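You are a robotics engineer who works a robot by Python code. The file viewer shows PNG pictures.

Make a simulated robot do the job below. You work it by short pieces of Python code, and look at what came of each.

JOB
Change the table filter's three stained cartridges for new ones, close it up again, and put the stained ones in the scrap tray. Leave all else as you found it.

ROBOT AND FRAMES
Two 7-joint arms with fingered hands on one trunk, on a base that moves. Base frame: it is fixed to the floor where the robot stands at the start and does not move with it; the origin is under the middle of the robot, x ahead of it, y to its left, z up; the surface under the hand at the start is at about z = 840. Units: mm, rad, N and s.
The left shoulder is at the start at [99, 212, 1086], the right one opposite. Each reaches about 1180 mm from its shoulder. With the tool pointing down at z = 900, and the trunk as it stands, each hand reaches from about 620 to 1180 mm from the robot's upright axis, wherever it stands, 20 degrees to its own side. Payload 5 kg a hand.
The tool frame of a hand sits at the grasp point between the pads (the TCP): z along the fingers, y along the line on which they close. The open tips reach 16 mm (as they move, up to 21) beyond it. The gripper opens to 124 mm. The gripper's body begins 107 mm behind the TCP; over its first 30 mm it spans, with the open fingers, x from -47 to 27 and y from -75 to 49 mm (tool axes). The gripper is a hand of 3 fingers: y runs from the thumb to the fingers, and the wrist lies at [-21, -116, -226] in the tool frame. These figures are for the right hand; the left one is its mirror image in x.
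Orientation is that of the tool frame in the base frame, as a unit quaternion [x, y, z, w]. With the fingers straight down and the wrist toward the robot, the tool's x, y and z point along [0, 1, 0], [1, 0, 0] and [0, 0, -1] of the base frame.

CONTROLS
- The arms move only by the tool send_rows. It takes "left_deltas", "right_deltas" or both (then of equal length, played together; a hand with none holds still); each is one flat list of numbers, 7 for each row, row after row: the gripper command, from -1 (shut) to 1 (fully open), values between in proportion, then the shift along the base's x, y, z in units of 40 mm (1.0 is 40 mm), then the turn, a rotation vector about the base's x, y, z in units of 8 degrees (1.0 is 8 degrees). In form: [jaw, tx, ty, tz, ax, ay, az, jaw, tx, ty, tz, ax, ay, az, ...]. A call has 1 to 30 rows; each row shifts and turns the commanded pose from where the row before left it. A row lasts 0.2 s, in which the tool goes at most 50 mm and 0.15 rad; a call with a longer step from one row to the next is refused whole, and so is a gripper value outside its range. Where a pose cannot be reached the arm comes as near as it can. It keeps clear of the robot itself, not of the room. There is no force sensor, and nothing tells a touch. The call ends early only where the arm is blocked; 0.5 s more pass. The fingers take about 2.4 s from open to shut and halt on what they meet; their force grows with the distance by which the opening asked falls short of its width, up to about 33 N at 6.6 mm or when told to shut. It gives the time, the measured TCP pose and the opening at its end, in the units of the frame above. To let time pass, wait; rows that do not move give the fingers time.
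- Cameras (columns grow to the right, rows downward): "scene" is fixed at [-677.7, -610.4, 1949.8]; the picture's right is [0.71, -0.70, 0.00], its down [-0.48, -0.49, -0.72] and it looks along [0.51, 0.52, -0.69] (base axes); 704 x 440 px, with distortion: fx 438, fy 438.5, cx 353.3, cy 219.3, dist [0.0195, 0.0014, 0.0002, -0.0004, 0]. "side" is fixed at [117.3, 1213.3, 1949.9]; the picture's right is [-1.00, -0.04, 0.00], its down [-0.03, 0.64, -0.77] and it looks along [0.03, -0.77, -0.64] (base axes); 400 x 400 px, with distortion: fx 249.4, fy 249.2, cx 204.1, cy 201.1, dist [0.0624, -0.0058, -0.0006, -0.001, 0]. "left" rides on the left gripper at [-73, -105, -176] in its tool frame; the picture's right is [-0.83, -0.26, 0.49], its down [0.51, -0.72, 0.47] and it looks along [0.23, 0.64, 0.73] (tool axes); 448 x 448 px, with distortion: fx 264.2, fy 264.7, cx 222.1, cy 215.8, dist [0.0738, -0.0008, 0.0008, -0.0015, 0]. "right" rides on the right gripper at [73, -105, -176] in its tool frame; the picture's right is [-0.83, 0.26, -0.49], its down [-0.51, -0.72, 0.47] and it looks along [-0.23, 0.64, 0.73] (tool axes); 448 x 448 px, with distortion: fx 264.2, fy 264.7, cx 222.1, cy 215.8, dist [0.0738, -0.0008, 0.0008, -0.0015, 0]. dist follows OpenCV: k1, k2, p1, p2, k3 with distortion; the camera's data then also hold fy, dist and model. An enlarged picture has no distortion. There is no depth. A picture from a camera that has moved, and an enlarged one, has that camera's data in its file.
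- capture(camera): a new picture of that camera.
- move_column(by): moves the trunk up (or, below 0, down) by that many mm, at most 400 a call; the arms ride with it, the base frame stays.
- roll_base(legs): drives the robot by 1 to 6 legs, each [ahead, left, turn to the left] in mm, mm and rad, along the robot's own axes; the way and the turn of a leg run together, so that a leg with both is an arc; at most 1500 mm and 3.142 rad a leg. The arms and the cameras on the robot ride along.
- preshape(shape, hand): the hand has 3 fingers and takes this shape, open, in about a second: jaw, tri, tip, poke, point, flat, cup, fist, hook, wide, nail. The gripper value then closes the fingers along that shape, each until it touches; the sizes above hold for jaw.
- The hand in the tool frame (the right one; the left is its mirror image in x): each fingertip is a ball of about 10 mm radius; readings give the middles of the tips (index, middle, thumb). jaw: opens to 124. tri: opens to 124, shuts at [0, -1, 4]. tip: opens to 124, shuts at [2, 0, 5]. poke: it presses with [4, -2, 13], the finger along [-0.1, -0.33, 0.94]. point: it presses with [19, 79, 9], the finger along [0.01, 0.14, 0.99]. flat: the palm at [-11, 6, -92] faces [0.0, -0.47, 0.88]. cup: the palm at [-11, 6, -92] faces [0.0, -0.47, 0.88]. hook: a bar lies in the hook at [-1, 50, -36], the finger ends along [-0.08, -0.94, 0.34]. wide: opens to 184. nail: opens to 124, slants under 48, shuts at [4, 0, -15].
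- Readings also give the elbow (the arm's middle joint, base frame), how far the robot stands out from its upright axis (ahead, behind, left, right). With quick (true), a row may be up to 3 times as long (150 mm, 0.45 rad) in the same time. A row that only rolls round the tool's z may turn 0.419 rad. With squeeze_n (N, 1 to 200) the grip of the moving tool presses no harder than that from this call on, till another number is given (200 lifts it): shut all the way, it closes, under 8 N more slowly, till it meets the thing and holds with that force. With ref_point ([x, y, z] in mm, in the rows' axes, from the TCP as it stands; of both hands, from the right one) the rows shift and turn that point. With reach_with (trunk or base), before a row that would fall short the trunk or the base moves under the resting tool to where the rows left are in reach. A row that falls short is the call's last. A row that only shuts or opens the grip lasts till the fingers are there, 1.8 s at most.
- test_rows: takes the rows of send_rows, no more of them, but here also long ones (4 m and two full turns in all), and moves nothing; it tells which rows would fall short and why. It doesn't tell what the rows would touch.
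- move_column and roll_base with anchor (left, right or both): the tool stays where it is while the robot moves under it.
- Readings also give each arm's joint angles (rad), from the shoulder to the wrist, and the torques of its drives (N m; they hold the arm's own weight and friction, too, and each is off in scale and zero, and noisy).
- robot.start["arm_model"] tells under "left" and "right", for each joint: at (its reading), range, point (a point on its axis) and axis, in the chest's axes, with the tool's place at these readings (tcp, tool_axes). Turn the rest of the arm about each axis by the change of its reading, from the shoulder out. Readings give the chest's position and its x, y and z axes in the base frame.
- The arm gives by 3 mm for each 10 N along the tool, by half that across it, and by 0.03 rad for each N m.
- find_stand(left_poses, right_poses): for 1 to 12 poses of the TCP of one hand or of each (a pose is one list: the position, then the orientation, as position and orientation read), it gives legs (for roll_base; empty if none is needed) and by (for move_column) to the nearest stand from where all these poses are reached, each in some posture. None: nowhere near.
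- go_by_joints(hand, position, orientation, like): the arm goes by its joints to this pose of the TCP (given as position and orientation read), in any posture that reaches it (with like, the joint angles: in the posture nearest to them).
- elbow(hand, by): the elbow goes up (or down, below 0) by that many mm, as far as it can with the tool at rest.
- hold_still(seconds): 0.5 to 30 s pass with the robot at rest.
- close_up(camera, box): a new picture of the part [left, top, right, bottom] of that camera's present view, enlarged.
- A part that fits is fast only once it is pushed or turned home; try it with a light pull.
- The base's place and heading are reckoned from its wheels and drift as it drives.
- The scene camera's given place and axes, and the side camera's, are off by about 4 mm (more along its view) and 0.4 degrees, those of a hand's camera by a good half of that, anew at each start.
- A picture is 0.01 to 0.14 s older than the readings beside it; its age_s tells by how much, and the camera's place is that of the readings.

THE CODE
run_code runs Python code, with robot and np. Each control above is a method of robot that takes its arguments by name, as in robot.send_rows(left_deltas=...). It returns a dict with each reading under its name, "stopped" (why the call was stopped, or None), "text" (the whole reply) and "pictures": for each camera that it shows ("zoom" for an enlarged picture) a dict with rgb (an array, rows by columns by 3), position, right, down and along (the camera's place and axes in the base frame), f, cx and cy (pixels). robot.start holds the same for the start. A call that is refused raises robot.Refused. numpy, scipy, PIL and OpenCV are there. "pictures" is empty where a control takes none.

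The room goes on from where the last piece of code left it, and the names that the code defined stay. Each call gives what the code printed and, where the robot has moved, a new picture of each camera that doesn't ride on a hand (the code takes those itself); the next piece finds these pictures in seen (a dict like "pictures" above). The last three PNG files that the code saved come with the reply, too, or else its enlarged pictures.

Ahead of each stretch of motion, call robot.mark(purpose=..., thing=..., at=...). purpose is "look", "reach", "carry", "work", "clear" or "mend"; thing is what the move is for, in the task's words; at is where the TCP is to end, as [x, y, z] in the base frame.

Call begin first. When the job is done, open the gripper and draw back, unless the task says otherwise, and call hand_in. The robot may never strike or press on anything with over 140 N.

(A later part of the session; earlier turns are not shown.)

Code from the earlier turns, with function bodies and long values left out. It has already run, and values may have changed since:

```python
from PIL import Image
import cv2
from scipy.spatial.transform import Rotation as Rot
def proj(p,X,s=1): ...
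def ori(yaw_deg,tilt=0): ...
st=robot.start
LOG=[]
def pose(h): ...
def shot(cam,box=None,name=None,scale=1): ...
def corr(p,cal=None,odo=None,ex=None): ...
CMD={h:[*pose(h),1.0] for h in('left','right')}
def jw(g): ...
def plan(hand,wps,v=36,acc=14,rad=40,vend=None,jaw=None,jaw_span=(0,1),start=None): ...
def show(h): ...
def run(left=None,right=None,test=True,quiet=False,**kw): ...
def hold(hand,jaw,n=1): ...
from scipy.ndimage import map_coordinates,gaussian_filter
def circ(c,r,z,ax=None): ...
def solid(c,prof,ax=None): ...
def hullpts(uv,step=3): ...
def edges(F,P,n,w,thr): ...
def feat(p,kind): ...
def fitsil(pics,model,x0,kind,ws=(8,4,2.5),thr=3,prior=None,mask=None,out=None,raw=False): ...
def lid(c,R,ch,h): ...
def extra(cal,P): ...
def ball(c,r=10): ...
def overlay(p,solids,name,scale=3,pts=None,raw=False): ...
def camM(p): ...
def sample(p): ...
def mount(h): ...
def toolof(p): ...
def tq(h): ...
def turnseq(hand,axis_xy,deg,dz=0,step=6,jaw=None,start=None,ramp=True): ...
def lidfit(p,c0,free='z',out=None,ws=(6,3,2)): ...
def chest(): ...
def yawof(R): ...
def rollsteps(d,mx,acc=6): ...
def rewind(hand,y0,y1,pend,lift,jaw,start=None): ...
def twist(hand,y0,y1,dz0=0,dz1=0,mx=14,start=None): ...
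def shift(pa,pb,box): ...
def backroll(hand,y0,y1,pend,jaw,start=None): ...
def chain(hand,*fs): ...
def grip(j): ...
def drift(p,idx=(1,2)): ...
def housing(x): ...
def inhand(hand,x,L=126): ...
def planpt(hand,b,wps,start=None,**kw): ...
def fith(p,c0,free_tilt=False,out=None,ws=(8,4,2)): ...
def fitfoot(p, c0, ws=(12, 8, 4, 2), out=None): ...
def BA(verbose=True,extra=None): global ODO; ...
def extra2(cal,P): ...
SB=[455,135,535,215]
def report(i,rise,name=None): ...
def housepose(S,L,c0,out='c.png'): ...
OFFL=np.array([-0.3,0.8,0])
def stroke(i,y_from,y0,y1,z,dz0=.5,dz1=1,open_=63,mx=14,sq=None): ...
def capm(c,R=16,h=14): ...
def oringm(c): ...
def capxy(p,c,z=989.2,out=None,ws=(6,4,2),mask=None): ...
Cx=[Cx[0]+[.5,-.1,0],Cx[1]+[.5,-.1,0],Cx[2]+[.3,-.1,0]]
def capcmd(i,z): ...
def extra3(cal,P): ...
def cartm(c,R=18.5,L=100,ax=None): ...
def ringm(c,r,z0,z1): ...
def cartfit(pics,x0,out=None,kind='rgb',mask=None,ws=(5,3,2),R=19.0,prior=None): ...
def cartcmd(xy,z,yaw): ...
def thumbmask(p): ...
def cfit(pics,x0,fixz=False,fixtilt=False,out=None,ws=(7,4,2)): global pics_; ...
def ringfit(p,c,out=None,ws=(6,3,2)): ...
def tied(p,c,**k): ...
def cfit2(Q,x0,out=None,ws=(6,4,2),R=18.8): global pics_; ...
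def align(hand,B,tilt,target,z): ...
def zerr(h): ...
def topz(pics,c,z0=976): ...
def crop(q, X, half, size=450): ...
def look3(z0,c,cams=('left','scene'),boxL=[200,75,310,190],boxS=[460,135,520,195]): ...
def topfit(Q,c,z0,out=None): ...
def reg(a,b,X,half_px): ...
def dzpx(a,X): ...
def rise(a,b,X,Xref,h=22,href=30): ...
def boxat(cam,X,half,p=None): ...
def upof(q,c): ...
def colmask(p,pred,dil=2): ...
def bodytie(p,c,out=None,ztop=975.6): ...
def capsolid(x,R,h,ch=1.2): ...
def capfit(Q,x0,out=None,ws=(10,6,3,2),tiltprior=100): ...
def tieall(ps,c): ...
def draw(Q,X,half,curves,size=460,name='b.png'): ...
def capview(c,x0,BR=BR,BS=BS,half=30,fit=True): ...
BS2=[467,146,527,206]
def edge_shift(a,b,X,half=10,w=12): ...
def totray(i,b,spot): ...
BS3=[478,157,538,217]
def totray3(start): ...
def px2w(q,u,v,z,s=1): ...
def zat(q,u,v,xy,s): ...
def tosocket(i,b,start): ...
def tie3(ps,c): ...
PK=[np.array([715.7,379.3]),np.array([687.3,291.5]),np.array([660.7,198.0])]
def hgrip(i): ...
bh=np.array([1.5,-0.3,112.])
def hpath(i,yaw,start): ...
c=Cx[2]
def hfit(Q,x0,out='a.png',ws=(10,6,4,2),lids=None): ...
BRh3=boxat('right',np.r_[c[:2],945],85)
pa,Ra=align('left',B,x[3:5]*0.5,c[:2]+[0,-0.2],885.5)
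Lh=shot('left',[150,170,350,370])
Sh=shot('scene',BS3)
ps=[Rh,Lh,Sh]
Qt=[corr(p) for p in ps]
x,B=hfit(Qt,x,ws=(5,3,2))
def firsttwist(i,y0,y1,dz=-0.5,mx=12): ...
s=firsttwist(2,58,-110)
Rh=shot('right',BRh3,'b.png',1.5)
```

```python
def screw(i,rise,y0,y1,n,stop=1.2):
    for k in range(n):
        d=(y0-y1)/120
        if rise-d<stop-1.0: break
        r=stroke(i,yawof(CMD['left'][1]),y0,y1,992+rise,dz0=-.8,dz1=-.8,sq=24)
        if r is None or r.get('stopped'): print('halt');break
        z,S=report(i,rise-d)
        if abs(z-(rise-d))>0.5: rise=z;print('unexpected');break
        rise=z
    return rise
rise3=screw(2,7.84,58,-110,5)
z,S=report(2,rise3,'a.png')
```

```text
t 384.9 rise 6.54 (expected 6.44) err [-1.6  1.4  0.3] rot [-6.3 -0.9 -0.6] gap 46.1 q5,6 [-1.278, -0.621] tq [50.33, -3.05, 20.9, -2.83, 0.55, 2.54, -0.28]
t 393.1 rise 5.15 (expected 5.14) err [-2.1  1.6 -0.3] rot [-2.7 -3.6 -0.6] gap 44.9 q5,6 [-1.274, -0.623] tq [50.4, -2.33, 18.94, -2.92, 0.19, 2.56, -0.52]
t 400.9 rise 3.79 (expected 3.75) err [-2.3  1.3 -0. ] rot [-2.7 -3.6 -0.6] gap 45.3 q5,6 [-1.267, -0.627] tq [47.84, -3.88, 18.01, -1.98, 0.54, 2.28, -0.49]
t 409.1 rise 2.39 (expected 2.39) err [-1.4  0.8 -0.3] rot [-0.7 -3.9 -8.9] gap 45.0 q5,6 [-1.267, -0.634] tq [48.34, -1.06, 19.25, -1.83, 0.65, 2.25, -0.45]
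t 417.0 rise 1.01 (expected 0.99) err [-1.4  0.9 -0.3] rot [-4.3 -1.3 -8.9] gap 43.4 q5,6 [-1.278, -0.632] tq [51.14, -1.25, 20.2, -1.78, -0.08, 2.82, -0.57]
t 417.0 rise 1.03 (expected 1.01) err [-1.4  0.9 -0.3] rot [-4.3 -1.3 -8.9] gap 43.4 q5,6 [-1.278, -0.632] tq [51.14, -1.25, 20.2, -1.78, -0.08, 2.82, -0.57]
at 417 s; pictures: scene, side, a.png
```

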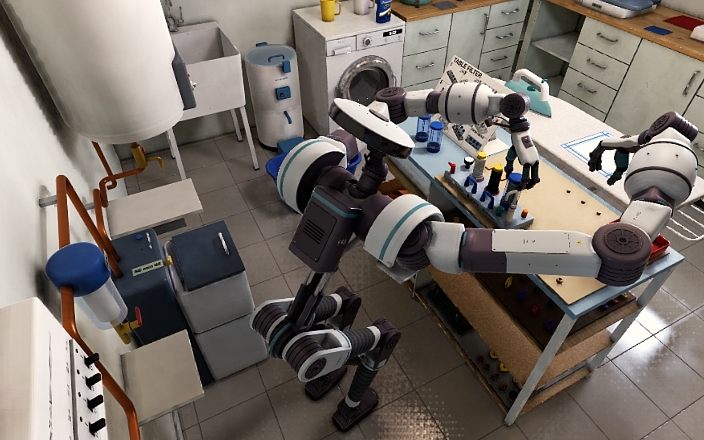

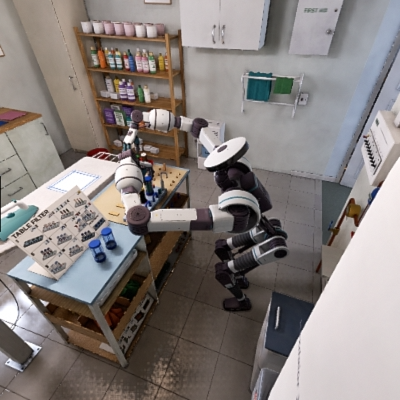

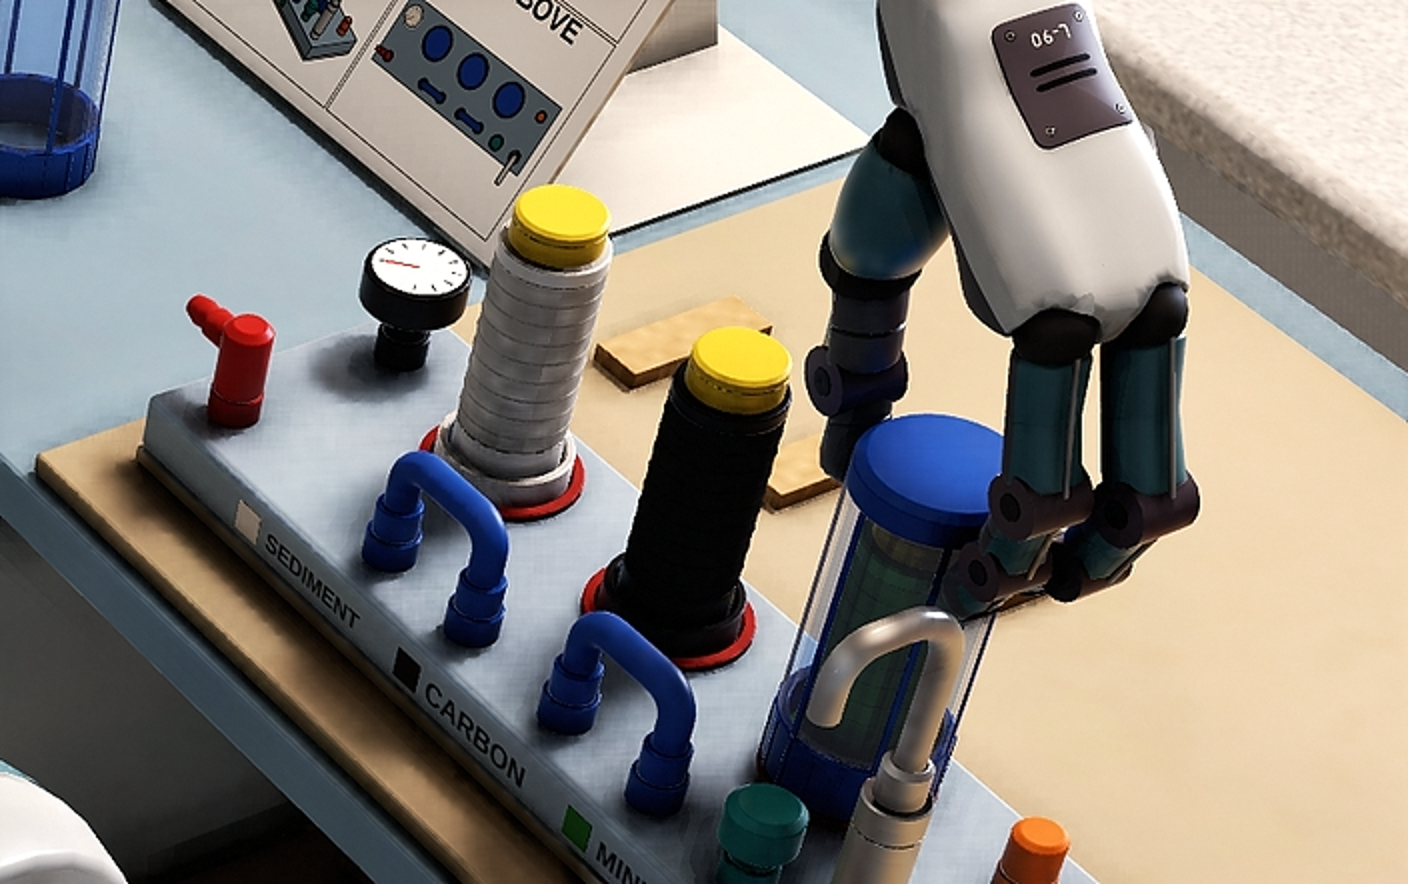

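```python
def ribs(p,c,z0=905,z1=950,R=27.2):
    q=corr(p);d=q['position'][:2]-c[:2];a0=np.degrees(np.arctan2(d[1],d[0]))
    A=a0+np.arange(-55,55.01,.25);Z=np.linspace(z0,z1,30)
    X=np.stack(np.broadcast_arrays(c[0]+R*np.cos(np.radians(A))[None],c[1]+R*np.sin(np.radians(A))[None],Z[:,None]),-1)
    uv=proj(q,X.reshape(-1,3)).reshape(len(Z),len(A),2).astype(np.float32)
    im=cv2.remap(p['rgb'].astype(np.float32),uv[...,0],uv[...,1],cv2.INTER_LINEAR)
    f=np.median((im[...,2]-im[...,0])/(im.sum(-1)+40),0);f=gaussian_filter(f,4)-gaussian_filter(f,40)
    from scipy.signal import find_peaks
    k,pr=find_peaks(f,prominence=.06);return [(round(float(A[i]),1),round(float(h),2)) for i,h in zip(k,pr['prominences'])]
def basepos(name=None):
    S=shot('scene',SB,name,2);return S
def state(i,box):
    R_=shot('right',box);S=shot('scene',SB);z=lidfit(S,Cx[i]+[0,0,.3],ws=(4,3,2))-1006
    g,_=reg(S_ref,S,np.array([637,88,916.]),24);v,_=reg(S_ref,S,np.array([471,-197,930.]),24)
    P,R=pose('left')
    print('yaw %.0f rise %.2f'%(yawof(CMD['left'][1]),z),'ribs',ribs(R_,Cx[i]),'q7 tq',st['left_joint torques'][4:],'rot err z %.1f'%((R*CMD['left'][1].inv()).as_rotvec()[2]*1000),'base px',g.round(2),v.round(2))
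    return R_
S_ref=shot('scene',SB)
r=stroke(2,-110,58,-48,993,dz0=-.8,dz1=-.6,sq=24)
R_=state(2,BRh3)
def nudge(d):
    p,R,j=CMD['left'];y=yawof(R);run(left=[(p,ori(y-d/2),j),(p,ori(y-d),j)],quiet=True)
nudge(12);R_=state(2,BRh3);Image.fromarray(R_['rgb']).resize((672,672)).save('a.png')
```

```text
yaw -48 rise 0.19 ribs [(-124.1, 0.34), (-87.3, 0.09), (-62.3, 0.3)] q7 tq [-0.18, 2.45, -0.43] rot err z 5.3 base px [ 0.1 -0. ] [-1.1  0. ]
yaw -60 rise 0.14 ribs [(-130.6, 0.27), (-87.6, 0.08), (-67.8, 0.29)] q7 tq [0.36, 2.82, -0.45] rot err z 12.9 base px [ 0.1 -0. ] [-0.7  0. ]
at 425 s; pictures: scene, side, a.png
```

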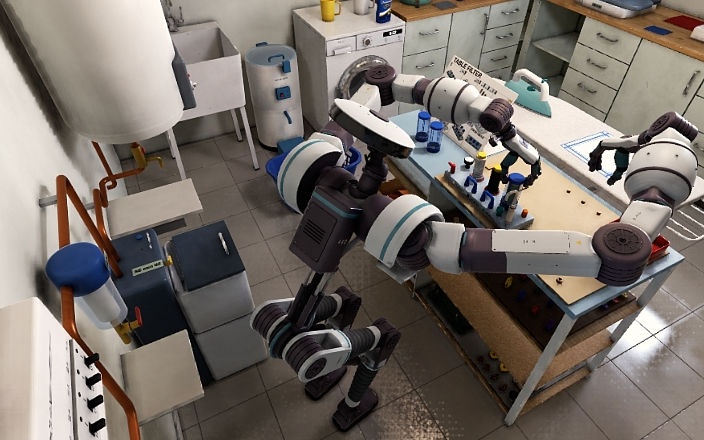

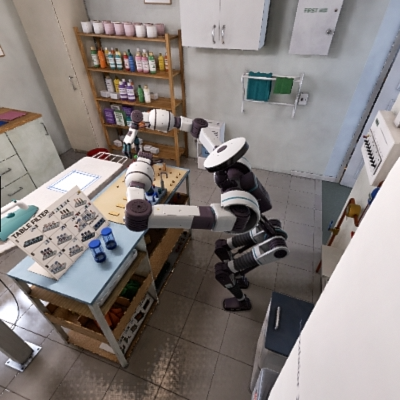

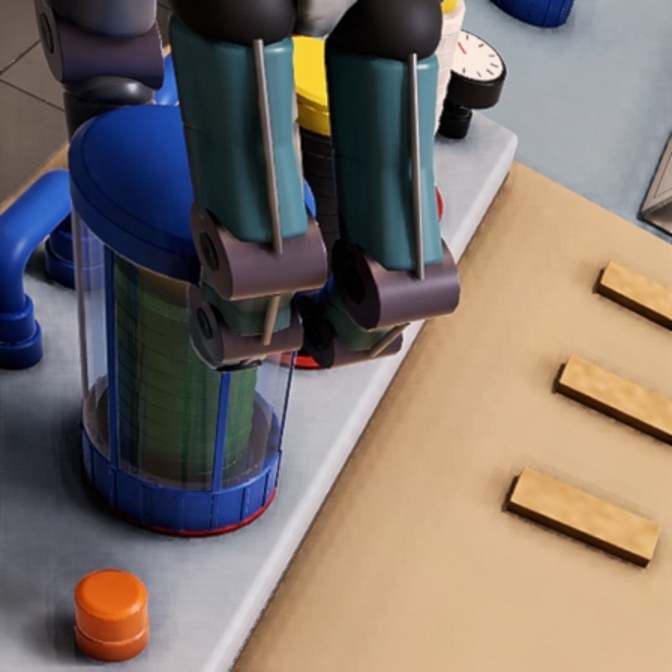

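```python
nudge(12);R_=state(2,BRh3);Image.fromarray(R_['rgb']).resize((672,672)).save('a.png')
print(st['left_fingertips'],st['left_finger_gap'])
```

```text
yaw -72 rise 0.13 ribs [(-134.2, 0.26), (-121.7, 0.12), (-71.2, 0.29)] q7 tq [-0.33, 2.62, -1.02] rot err z 23.4 base px [ 0.1 -0. ] [-0.2  0. ]
[[-8.2, 33.0, 5.0], [17.3, 29.7, 3.8], [-6.3, -35.5, 4.5]] 44.7
at 426 s; pictures: scene, side, a.png
```

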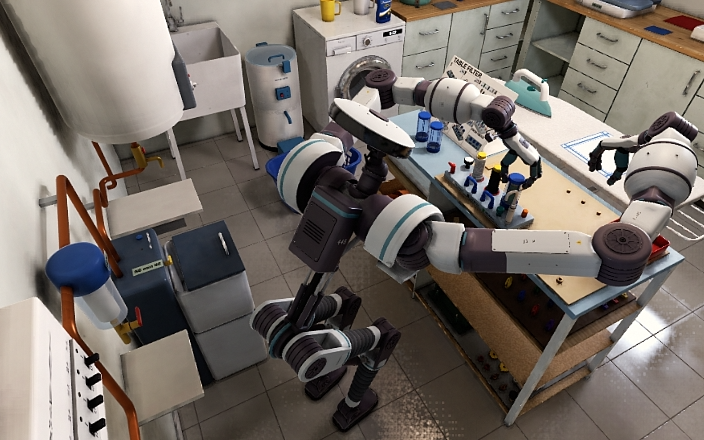

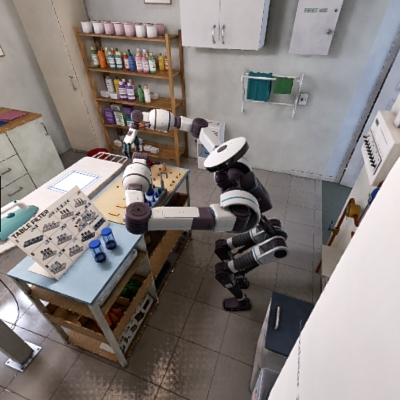

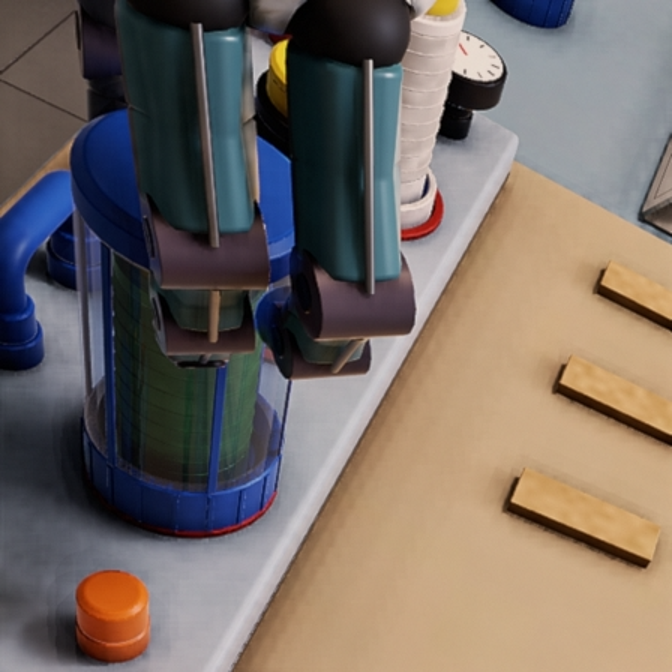

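```python
nudge(10);R_=state(2,BRh3);Image.fromarray(R_['rgb']).resize((672,672)).save('a.png')
print(st['left_fingertips'],st['left_finger_gap'])
```

```text
yaw -82 rise 0.12 ribs [(-137.3, 0.08), (-121.8, 0.13), (-74.3, 0.3)] q7 tq [0.39, 2.75, -1.44] rot err z 32.6 base px [ 0.1 -0. ] [-0.1  0. ]
[[-8.2, 33.0, 5.0], [16.7, 29.0, 4.4], [-8.2, -34.7, 4.1]] 45.0
at 426 s; pictures: scene, side, a.png
```

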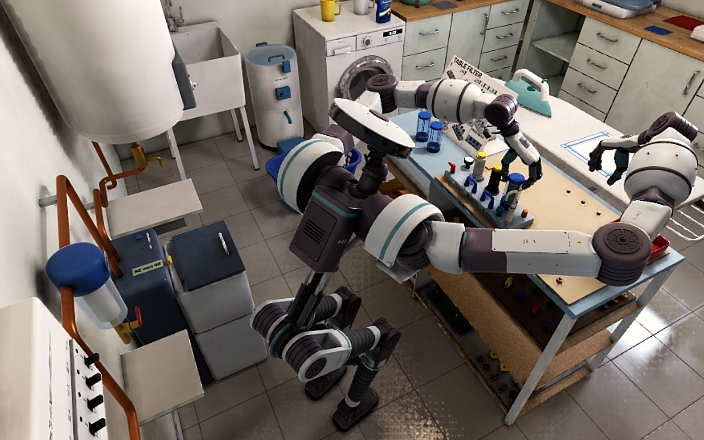

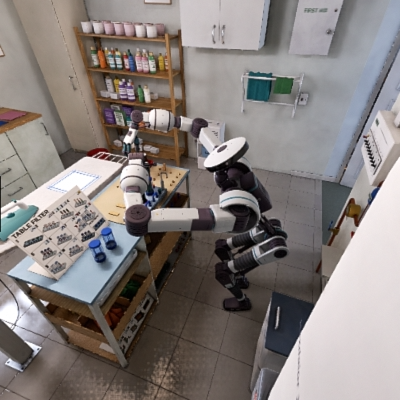

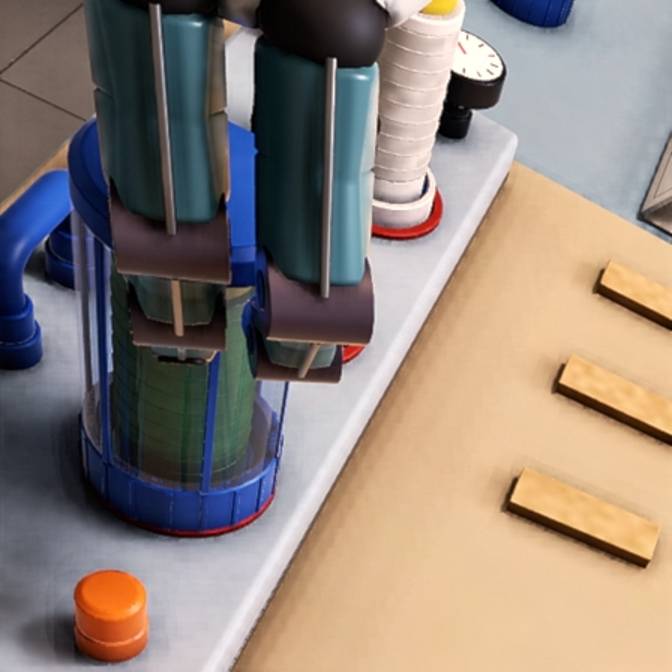

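```python
gh=hgrip(1);print(gh)
p,R,j=CMD['left']
robot.mark(purpose='clear',thing='mineral housing',at=[float(p[0]),float(p[1]),1045.])
run(left=chain('left',lambda c_:[(p,ori(-74),-1)],grip(jw(64))),quiet=True)
print(st['left_finger_gap']);R_=state(2,BRh3)
robot.mark(purpose='reach',thing='carbon housing',at=list(map(float,gh)))
s=plan('left',[(np.r_[p[:2],1052],ori(-74),20),(np.r_[gh[:2],1030],ori(-17)),(gh,ori(-17),16)],rad=[18,32],jaw=jw(74),jaw_span=(.2,1))
for p_,R_,j in s: print(p_.round(0),round(yawof(R_)),end=' ')
run(left=s)
L=shot('left',[150,170,350,370],'a.png',1.5);P_,R_=pose('left')
xy=lidfit(L,np.r_[PK[1],964],'xy',ws=(12,8,4,2));print(xy,R_.inv().apply(np.r_[xy,964]-P_))
R_=shot('right',BRh3,'b.png',1.5);print(ribs(R_,Cx[2]))
S=shot('scene',SB,'c.png',1.5);print('lid3 rise',lidfit(S,Cx[2],ws=(4,3,2))-1006)
```

```text
[686.7 288.9 950. ]
64.5
yaw -74 rise 0.23 ribs [(-136.6, 0.13), (-121.6, 0.14), (-73.8, 0.31)] q7 tq [0.39, 2.3, -0.11] rot err z -4.5 base px [ 0.1 -0. ] [-0.  0.]
[ 554. -150.  998.] -74 [ 554. -150. 1017.] -74 [ 554. -150. 1036.] -74 [ 556. -143. 1049.] -73 [ 564. -118. 1050.] -70 [ 575.  -84. 1049.] -65 [ 585.  -50. 1047.] -61 [ 595.  -16. 1045.] -57 [ 605.   18. 1044.] -52 [ 615.   52. 1042.] -48 [ 626.   86. 1040.] -43 [ 636.  120. 1038.] -39 [ 646.  154. 1037.] -35 [ 656.  188. 1035.] -30 [ 667.  222. 1033.] -26 [ 677.  256. 1032.] -21 [ 683.  278. 1026.] -18 [ 686.  285. 1016.] -17 [ 687.  289. 1004.] -17 [687. 289. 988.] -17 [687. 289. 972.] -17 [687. 289. 957.] -17 [687. 289. 950.] -17 left t 432.9 pos [687.1 290.1 950.7] err [0.4 1.2 0.7] rot err mrad [-1.2  1.6 -2.7] gap 73.7 tips [[-9.5, 45.6, 4.8], [15.9, 47.2, 4.8], [0.2, -48.1, 3.9]] 
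   q [2.384, 0.997, -1.616, 1.887, 1.318, -1.114, 0.668] tq [40.23, -6.06, 20.02, -0.23, -0.02, 1.92, -0.28] elbow [279.3, 664.7, 1138.0]
[685.9 292.8] [  2.3  -2.  -13.3]
[(-136.8, 0.1), (-121.6, 0.14), (-73.8, 0.31)]
lid3 rise 0.2343626272873962
at 433 s; pictures: scene, side, a.png, b.png, c.png
```

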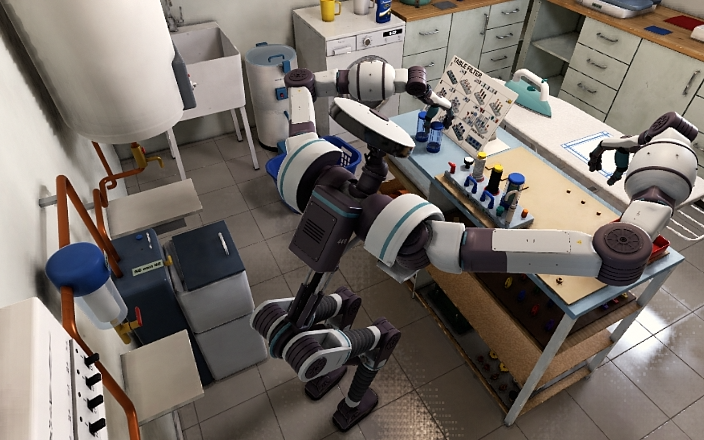

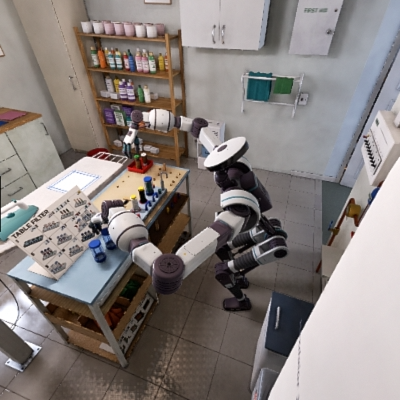

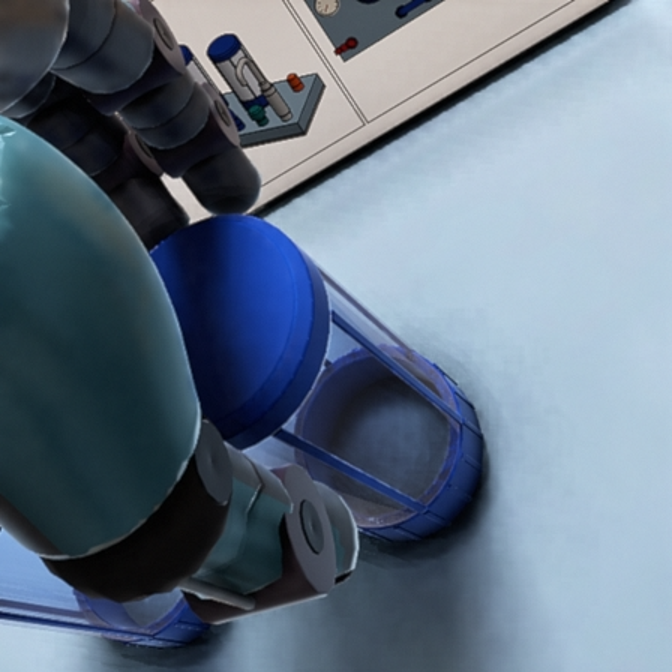

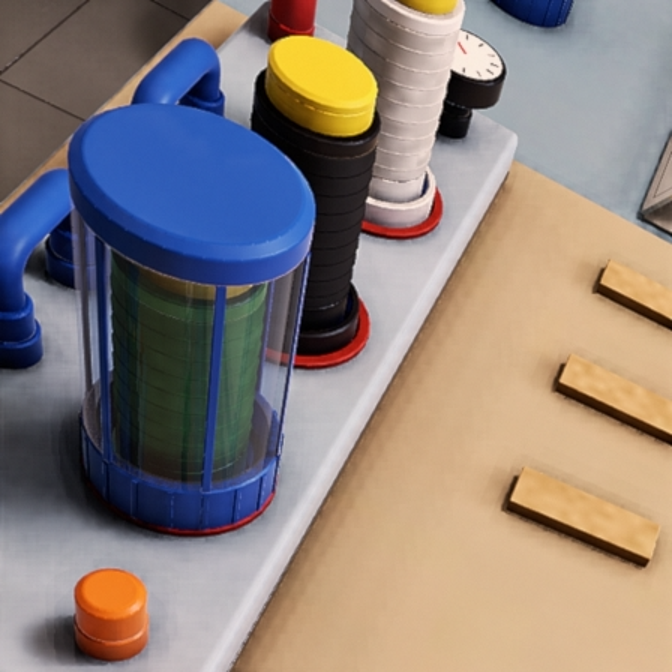

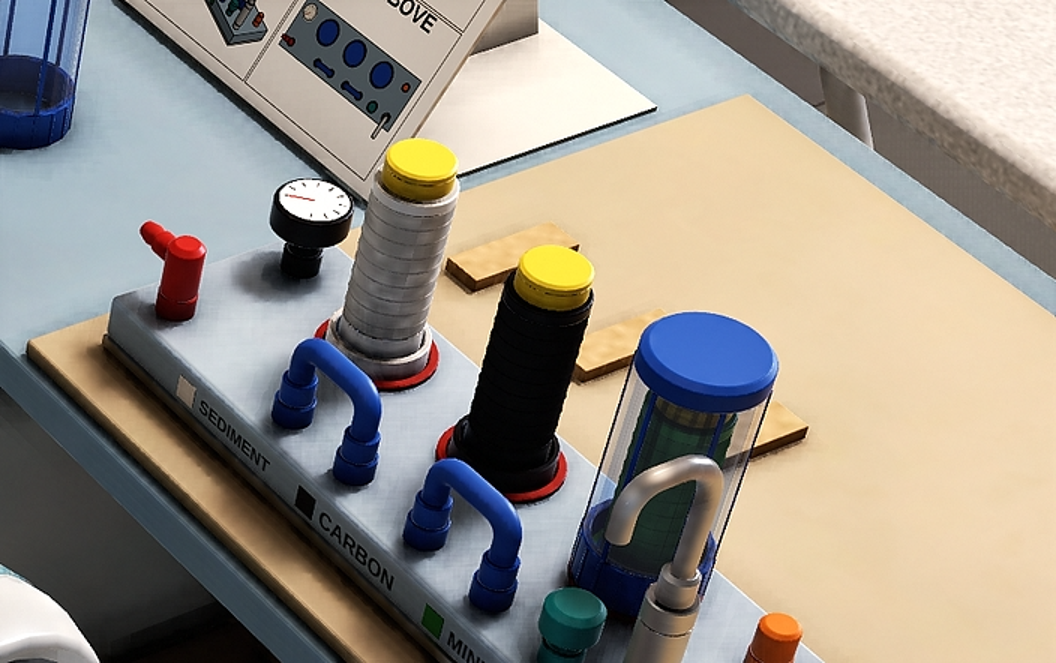

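```python
for k,p in enumerate(LOG[:85]):
    if p['cam']=='scene': print(k,p['rgb'].shape,round(p['f'],1),round(p['cx'],1),round(p['cy'],1),p.get('old'),end=' | ')
print(round(S['f'],1),round(S['cx'],1),round(S['cy'],1))
```

```text
8 (442, 704, 3) 1384.9 -157.0 313.0 1 | 12 (442, 704, 3) 2771.4 -511.0 720.9 None | 15 (442, 704, 3) 1761.9 -196.7 378.3 None | 16 (442, 704, 3) 2426.0 -431.0 465.5 None | 17 (442, 704, 3) 3874.6 -766.7 832.1 None | 19 (442, 704, 3) 1761.9 -196.7 378.3 None | 20 (442, 704, 3) 4212.7 -657.7 1431.0 None | 24 (442, 704, 3) 2426.0 -431.0 465.5 None | 26 (442, 704, 3) 2426.0 -431.0 465.5 None | 28 (442, 704, 3) 2426.0 -431.0 465.5 None | 30 (442, 704, 3) 2426.0 -431.0 465.5 None | 32 (442, 704, 3) 2426.0 -431.0 465.5 None | 34 (442, 704, 3) 2426.0 -431.0 465.5 None | 36 (442, 704, 3) 2426.0 -431.0 465.5 None | 38 (442, 704, 3) 2426.0 -431.0 465.5 None | 40 (442, 704, 3) 2426.0 -431.0 465.5 None | 42 (442, 704, 3) 2426.0 -431.0 465.5 None | 44 (442, 704, 3) 2426.0 -431.0 465.5 None | 46 (442, 704, 3) 2426.0 -431.0 465.5 None | 48 (442, 704, 3) 2426.0 -431.0 465.5 None | 50 (442, 704, 3) 2426.0 -431.0 465.5 None | 53 (442, 704, 3) 2426.0 -431.0 465.5 None | 54 (442, 704, 3) 2426.0 -100.1 686.5 None | 57 (442, 704, 3) 2426.0 -431.0 465.5 None | 59 (442, 704, 3) 2426.0 -431.0 465.5 None | 61 (442, 704, 3) 571.6 356.1 168.1 None | 62 (442, 704, 3) 2426.0 -431.0 465.5 None | 63 (442, 704, 3) 2426.0 -431.0 465.5 None | 64 (442, 704, 3) 2426.0 -431.0 465.5 None | 65 (442, 704, 3) 2426.0 -431.0 465.5 None | 66 (442, 704, 3) 2426.0 -431.0 465.5 None | 67 (442, 704, 3) 2426.0 -431.0 465.5 None | 69 (442, 704, 3) 2426.0 -431.0 465.5 None | 72 (442, 704, 3) 1615.7 -95.8 438.9 None | 73 (442, 704, 3) 2426.0 -431.0 465.5 None | 75 (442, 704, 3) 2426.0 -431.0 465.5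 None | 76 (442, 704, 3) 2426.0 -431.0 465.5 None | 77 (442, 704, 3) 2426.0 -431.0 465.5 None | 78 (442, 704, 3) 2426.0 -431.0 465.5 None | 79 (442, 704, 3) 2426.0 -431.0 465.5 None | 80 (442, 704, 3) 2426.0 -431.0 465.5 None | 81 (442, 704, 3) 2426.0 -431.0 465.5 None | 82 (442, 704, 3) 2426.0 -431.0 465.5 None | 2426.0 -431.0 465.5
at 433 s; pictures: none, as the robot has not moved
```

```python
S0=LOG[16]
Image.fromarray(np.vstack([S0['rgb'],S['rgb']])).resize((1056,1326),Image.BICUBIC).save('a.png')
q0=corr(S0)
feats={'gauge':((208,142),916,18),'valve':((120,185),895,16),'U1':((215,275),900,28),'U2':((305,355),900,28),'teal':((383,412),905,15),'orange':((517,425),895,12),'spout':((450,330),1030,20)}
def regpx(a,b,u,h):
    A=cv2.GaussianBlur(a['rgb'].astype(np.float32),(0,0),1.0);B=cv2.GaussianBlur(b['rgb'].astype(np.float32),(0,0),1.0)
    x0,y0=int(u[0]-h),int(u[1]-h);n=2*h;m=10;ya=max(y0-m,0);xa=max(x0-m,0)
    r=cv2.matchTemplate(B[ya:y0+n+m,xa:x0+n+m],A[y0:y0+n,x0:x0+n],cv2.TM_CCOEFF_NORMED);j,i=np.unravel_index(r.argmax(),r.shape)
    sub=lambda l,c,rr:0.5*(l-rr)/(l-2*c+rr)
    return np.array([i-(x0-xa)+(sub(r[j,i-1],r[j,i],r[j,i+1]) if 0<i<r.shape[1]-1 else 0),j-(y0-ya)+(sub(r[j-1,i],r[j,i],r[j+1,i]) if 0<j<r.shape[0]-1 else 0)]),r.max()
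def basemove(S0,S1,names=('gauge','valve','U1','U2','teal','orange')):
    X=[];D=[]
    for k in names:
        u,z,h=feats[k];d,sc=regpx(S0,S1,u,h);a=px2w(q0,*u,z);b=px2w(q0,*(u+d),z);print('  ',k,d.round(2),round(float(sc),3),(b-a)[:2].round(2))
        if sc>.8: X.append(a[:2]);D.append((b-a)[:2])
    X=np.array(X);D=np.array(D);m=X.mean(0);Xc=X-m;th=np.sum(Xc[:,0]*D[:,1]-Xc[:,1]*D[:,0])/np.sum(Xc**2);t=D.mean(0)
    print('base moved',t.round(2),'deg %.2f'%np.degrees(th));return lambda p:t+th*np.array([-(p[1]-m[1]),p[0]-m[0]])
def liddz(S0,S1,i,mv):
    d=mv(Cx[i][:2]);xy0=lidfit(S0,Cx[i]-np.r_[d,0],'xy',ws=(6,3,2));z=lidfit(S1,np.r_[xy0+d,1006],ws=(4,3,2))-lidfit(S0,np.r_[xy0,1006],ws=(4,3,2))
    print('lid',i+1,'start xy',xy0.round(1),'now',(xy0+d).round(1),'height change %.2f'%z);return z
mv=basemove(S0,S);liddz(S0,S,2,mv)
```

```text
gauge [ 3.4 -1.7] 0.902 [ 3.5 -0.5]
   valve [ 2.9 -1.7] 0.996 [ 3.1 -0.3]
   U1 [ 2.2 -2.3] 0.956 [3.2 0.4]
   U2 [ 1.8 -2.3] 0.947 [2.8 0.5]
   teal [ 1.7 -1.2] 0.985 [ 1.7 -0.1]
   orange [ 1.7 -1.1] 0.997 [ 1.7 -0.2]
base moved [ 2.6 -0.1] deg -0.30
lid 3 start xy [ 552.6 -149.1] now [ 554.7 -149.2] height change -0.18
at 433 s; pictures: a.png
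```

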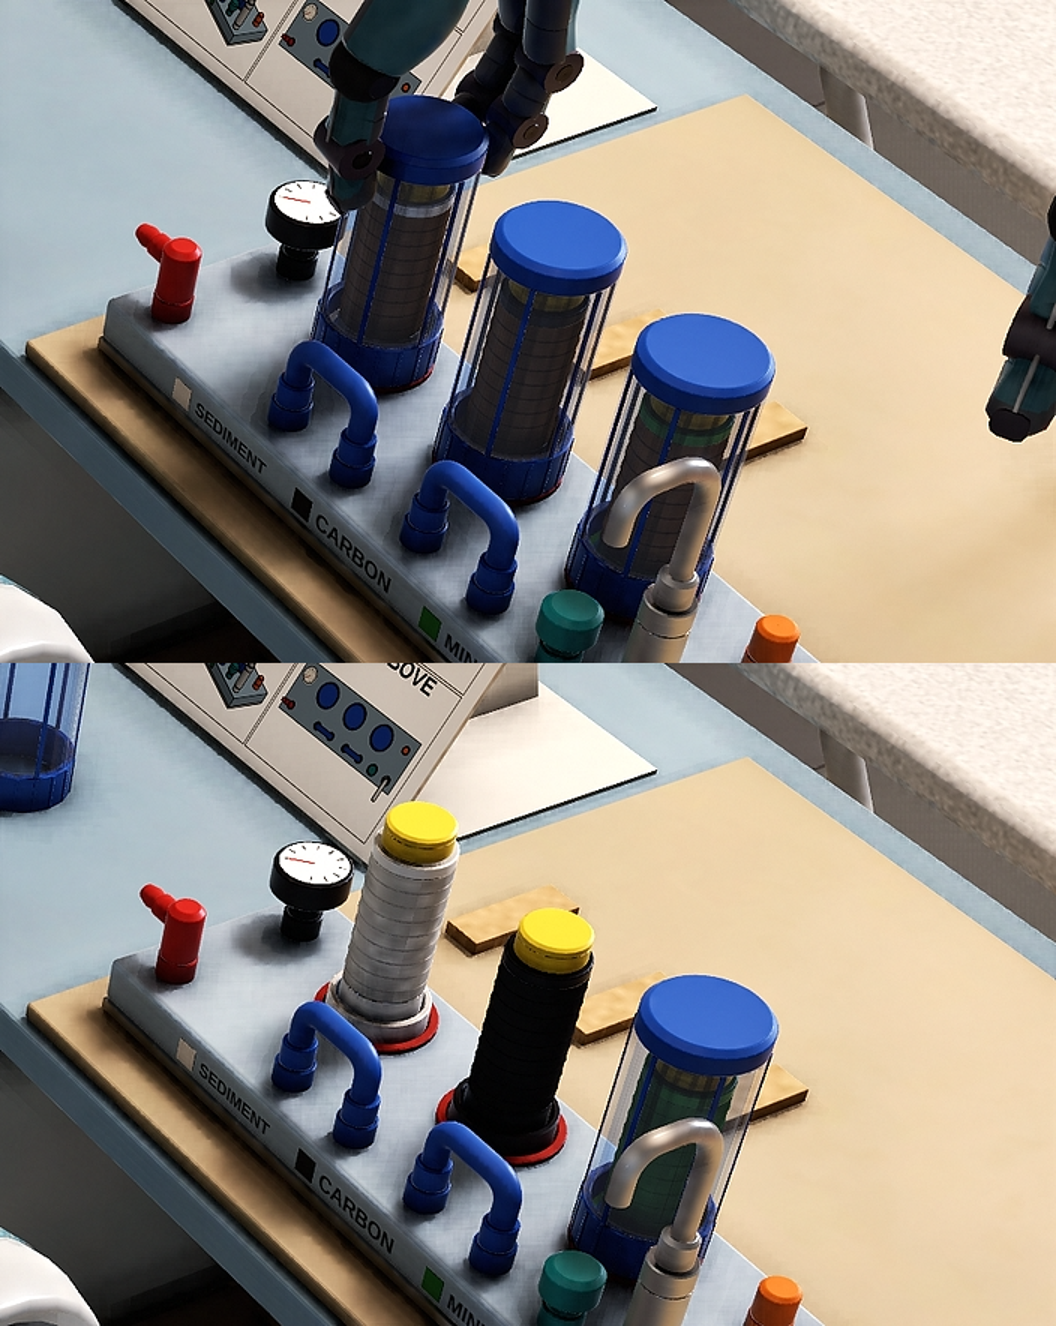

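```python
p,R,j=CMD['left'];p=p+np.r_[ori(-17).apply([0,-1.5,0])[:2],-0.8]
robot.mark(purpose='carry',thing='carbon housing onto station 2',at=[float(Cx[1][0]),float(Cx[1][1]),1001.])
run(left=chain('left',lambda c_:[(p,R,j)],grip(-1),grip(-1)),squeeze_n=20)
assert 43<st['left_finger_gap']<57
s=hpath(1,92,CMD['left'])
for p,R,j in s: print((p+R.apply(bh)).round(0),round(yawof(R)),end=' ')
run(left=s)
c=Cx[1]
Rh=shot('right',boxat('right',np.r_[c[:2],1010],90),'b.png',1.5)
Lh=shot('left',[150,170,350,370])
Sh=shot('scene',[472,115,540,205],'c.png',1.5)
ps=[Rh,Lh,Sh];Qt=tie3(ps,c)
for p,q in zip(ps,Qt): print(p['cam'],q['position']-corr(p)['position'])
Qt[0]['position']=corr(Rh)['position']+[1.2,-1.5,0]
x,B=hfit(Qt,[*c[:2],1125,0,0],lids=[0,1,1])
x,B=hfit(Qt,x,ws=(5,3,2),lids=[0,1,1]);print(B[:2]-c[:2])
```

```text
left t 434.8 pos [686.  290.5 949.7] err [0.7 1.2 0.5] rot err mrad [-1.2  1.6 -2.7] gap 46.9 tips [[-9.0, 33.3, 4.9], [16.3, 31.6, 5.4], [0.3, -36.1, 4.7]] 
   q [2.384, 0.998, -1.616, 1.892, 1.316, -1.114, 0.67] tq [40.15, -6.83, 19.59, -0.52, 0.08, 1.86, -0.17] elbow [277.8, 667.2, 1138.8]
[685. 291. 843.] -17 [685. 291. 861.] -17 [685. 291. 886.] -17 [685. 291. 912.] -17 [685. 291. 938.] -17 [685. 289. 962.] -17 [682. 281. 983.] -17 [ 676.  259. 1002.] -14 [ 668.  231. 1016.] -11 [ 662.  210. 1022.] -5 [ 657.  193. 1022.] 1 [ 652.  176. 1022.] 7 [ 646.  159. 1022.] 13 [ 641.  142. 1022.] 19 [ 636.  125. 1022.] 25 [ 631.  108. 1022.] 31 [ 626.   91. 1022.] 37 [ 621.   74. 1022.] 43 [ 616.   57. 1022.] 49 [ 611.   40. 1022.] 55 [ 606.   23. 1022.] 61 [ 601.    6. 1022.] 67 [ 596.  -11. 1022.] 73 [ 591.  -28. 1022.] 80 [ 586.  -45. 1022.] 86 [ 582.  -59. 1022.] 90 [ 581.  -63. 1015.] 92 [ 581.  -64. 1005.] 92 [581. -64. 999.] 92 left t 441.1 pos [ 582.5  -64.5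 1109.9] err [ 0.1 -1.3 -1.1] rot err mrad [-4.  -0.1 -2.9] gap 46.6 tips [[-9.1, 32.3, 5.1], [16.3, 31.6, 5.4], [0.3, -36.1, 4.7]] 
   q [2.899, -0.075, -1.967, 1.304, 2.124, -2.009, 2.73] tq [44.4, 8.13, 12.26, -10.97, -0.07, -0.38, -0.28] elbow [366.6, 213.5, 1381.3]
right [ 0.1 -2.6  0. ]
left [0.5 0.6 0. ]
scene [-0.9 -0.4  0. ]
housing top [ 580.7  -64.2 1123.3] tilt [ -7.8 -14.2] bottom [582.5 -65.2 997.3] res 0.46 345
housing top [ 580.7  -64.2 1123.3] tilt [ -7.7 -14.2] bottom [582.5 -65.2 997.3] res 0.47 348
[ 1.6 -1.6]
at 441 s; pictures: scene, side, b.png, c.png, a.png
```

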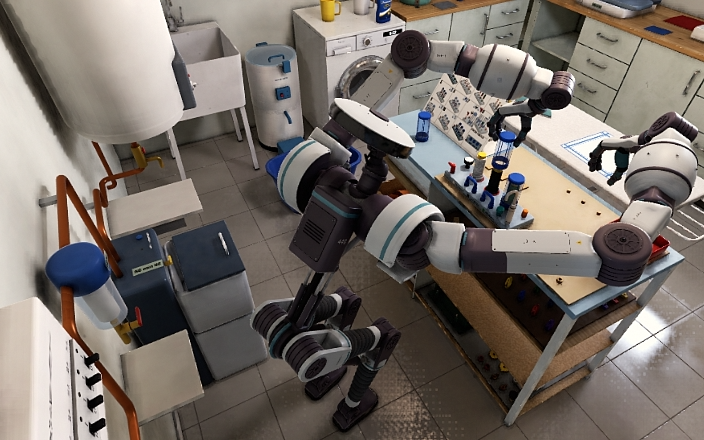

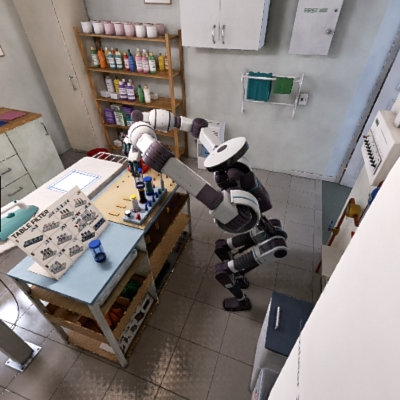

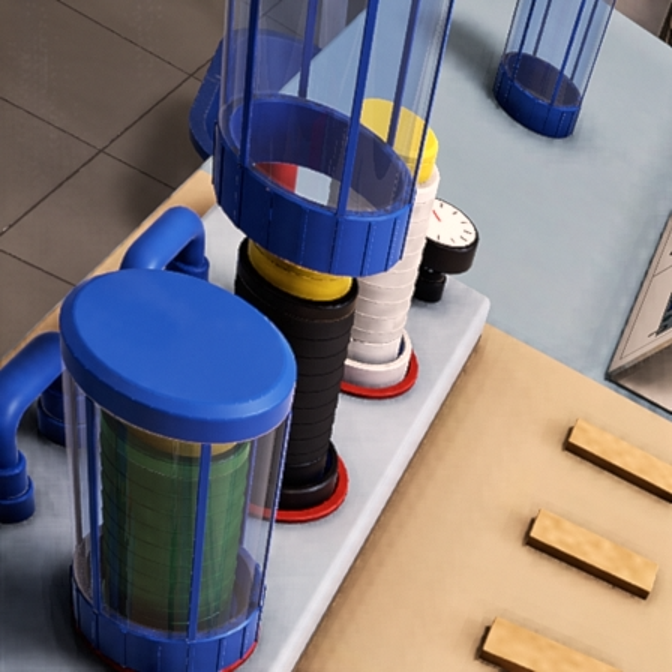

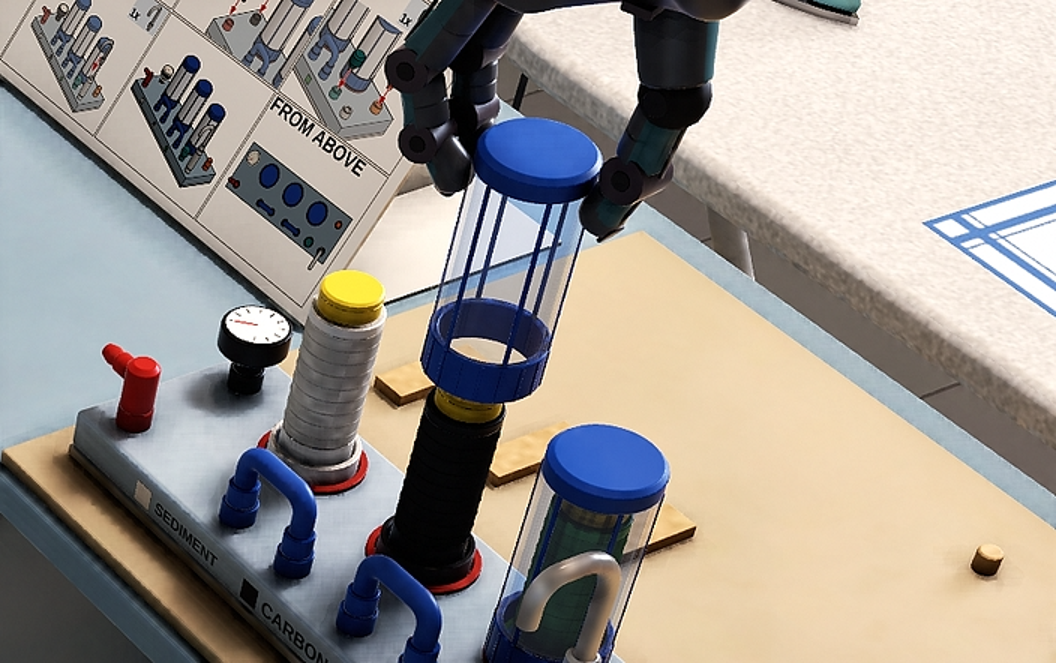

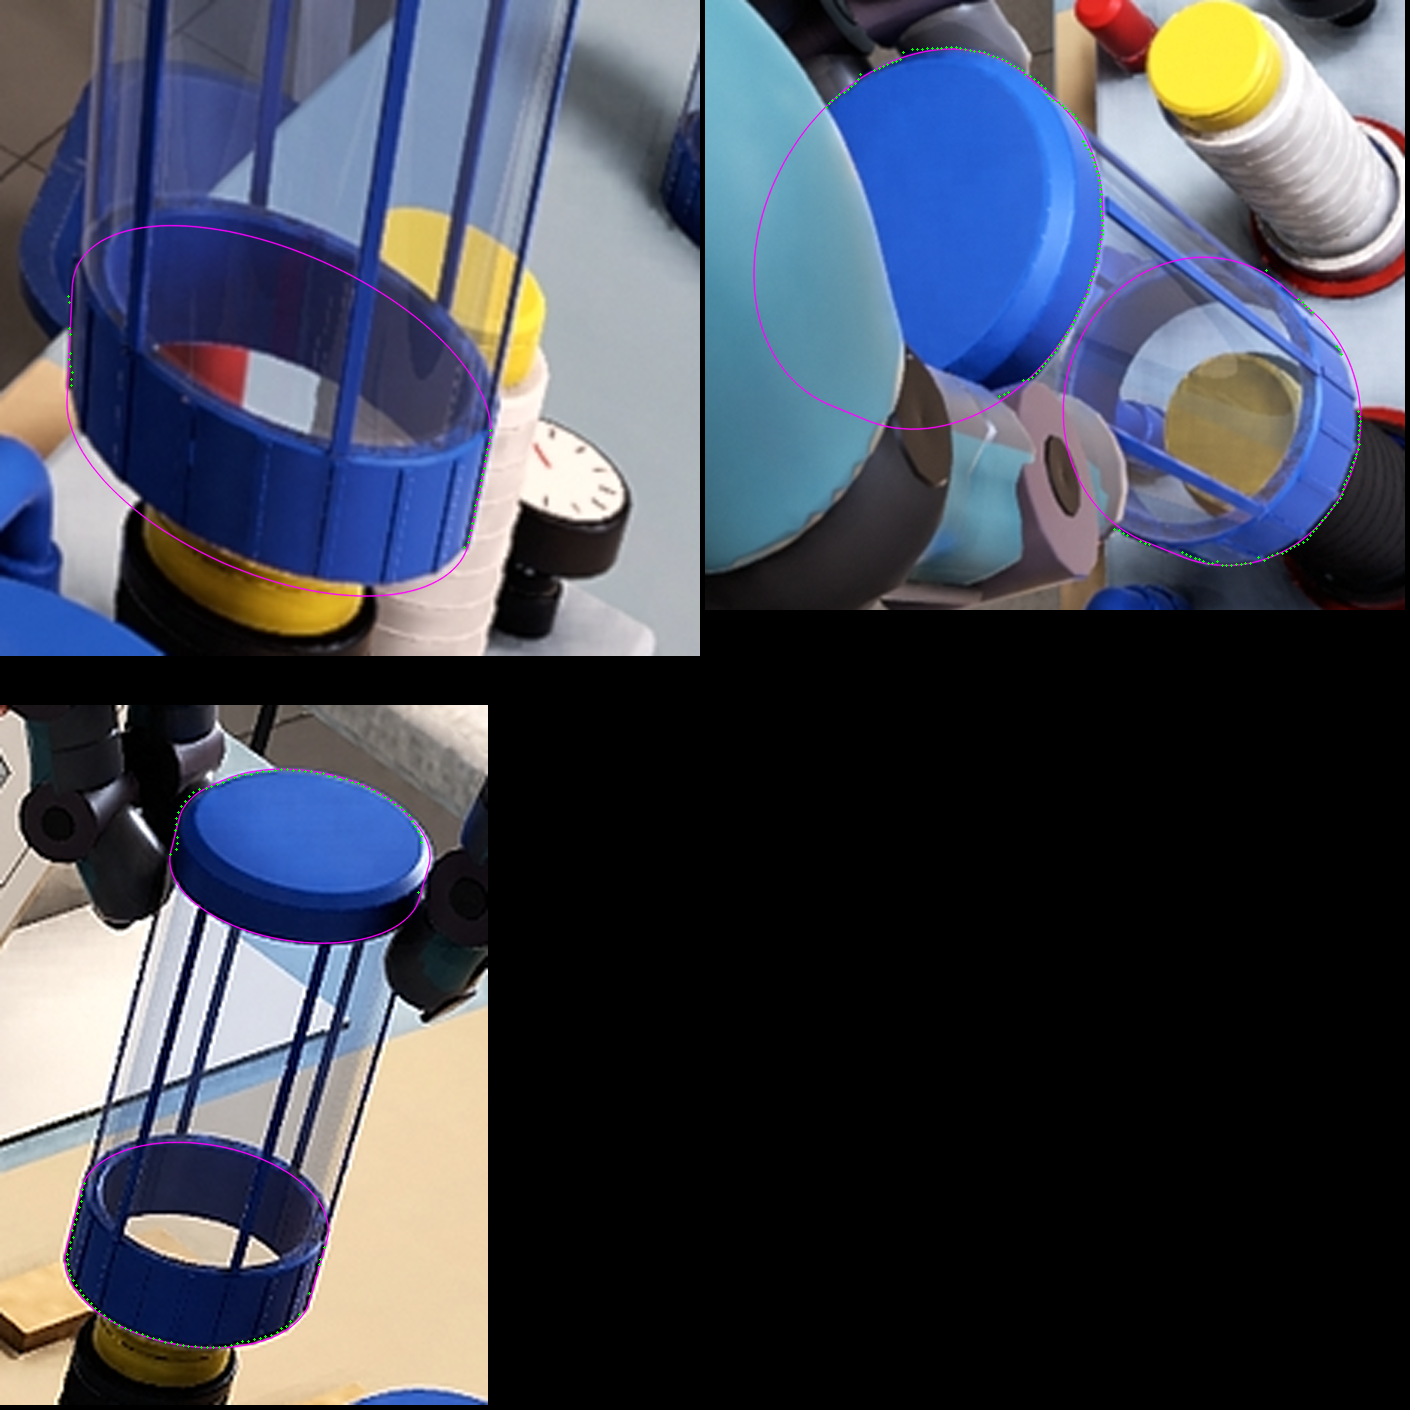

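```python
pa,Ra=align('left',B,x[3:5]*0.6,c[:2]+[0.2,-0.2],896.0)
s=plan('left',[(pa+[0,0,92],Ra,8),(pa,Ra,18)],v=18,acc=7,rad=2)
run(left=s)
BRh2=boxat('right',np.r_[c[:2],950],75)
Rh=shot('right',BRh2);Lh=shot('left',[150,170,350,370]);Sh=shot('scene',BS2)
ps=[Rh,Lh,Sh];Qt=tie3(ps,c)
for p,q in zip(ps,Qt): print(p['cam'],q['position']-corr(p)['position'])
x,B=hfit(Qt[1:],[*c[:2],1022.,0,0])
x,B=hfit(Qt,x,ws=(5,3,2));print(B[:2]-c[:2])
```

```text
left t 443.3 pos [ 581.5  -63.  1010.8] err [-0.5 -0.7  1.1] rot err mrad [-0.7 -2.5 -4.9] gap 45.4 tips [[-9.1, 32.3, 5.1], [15.8, 30.6, 4.8], [0.5, -36.6, 4.2]] 
   q [2.697, -0.033, -1.874, 1.401, 1.969, -2.007, 2.882] tq [46.73, 5.21, 14.77, -7.28, 0.08, -0.57, -0.05] elbow [419.4, 233.7, 1304.8]
right [ 0.6 -0.2  0. ]
left [-0.3  0.6  0. ]
scene [-0.9 -0.4  0. ]
housing top [ 580.   -63.6 1022.7] tilt [ 7.9 -4.5] bottom [580.6 -62.6 896.7] res 0.3 348
housing top [ 580.   -63.7 1022.9] tilt [ 8.8 -1.6] bottom [580.2 -62.6 896.9] res 0.43 446
[-0.7  1. ]
at 443 s; pictures: scene, side, a.png
```

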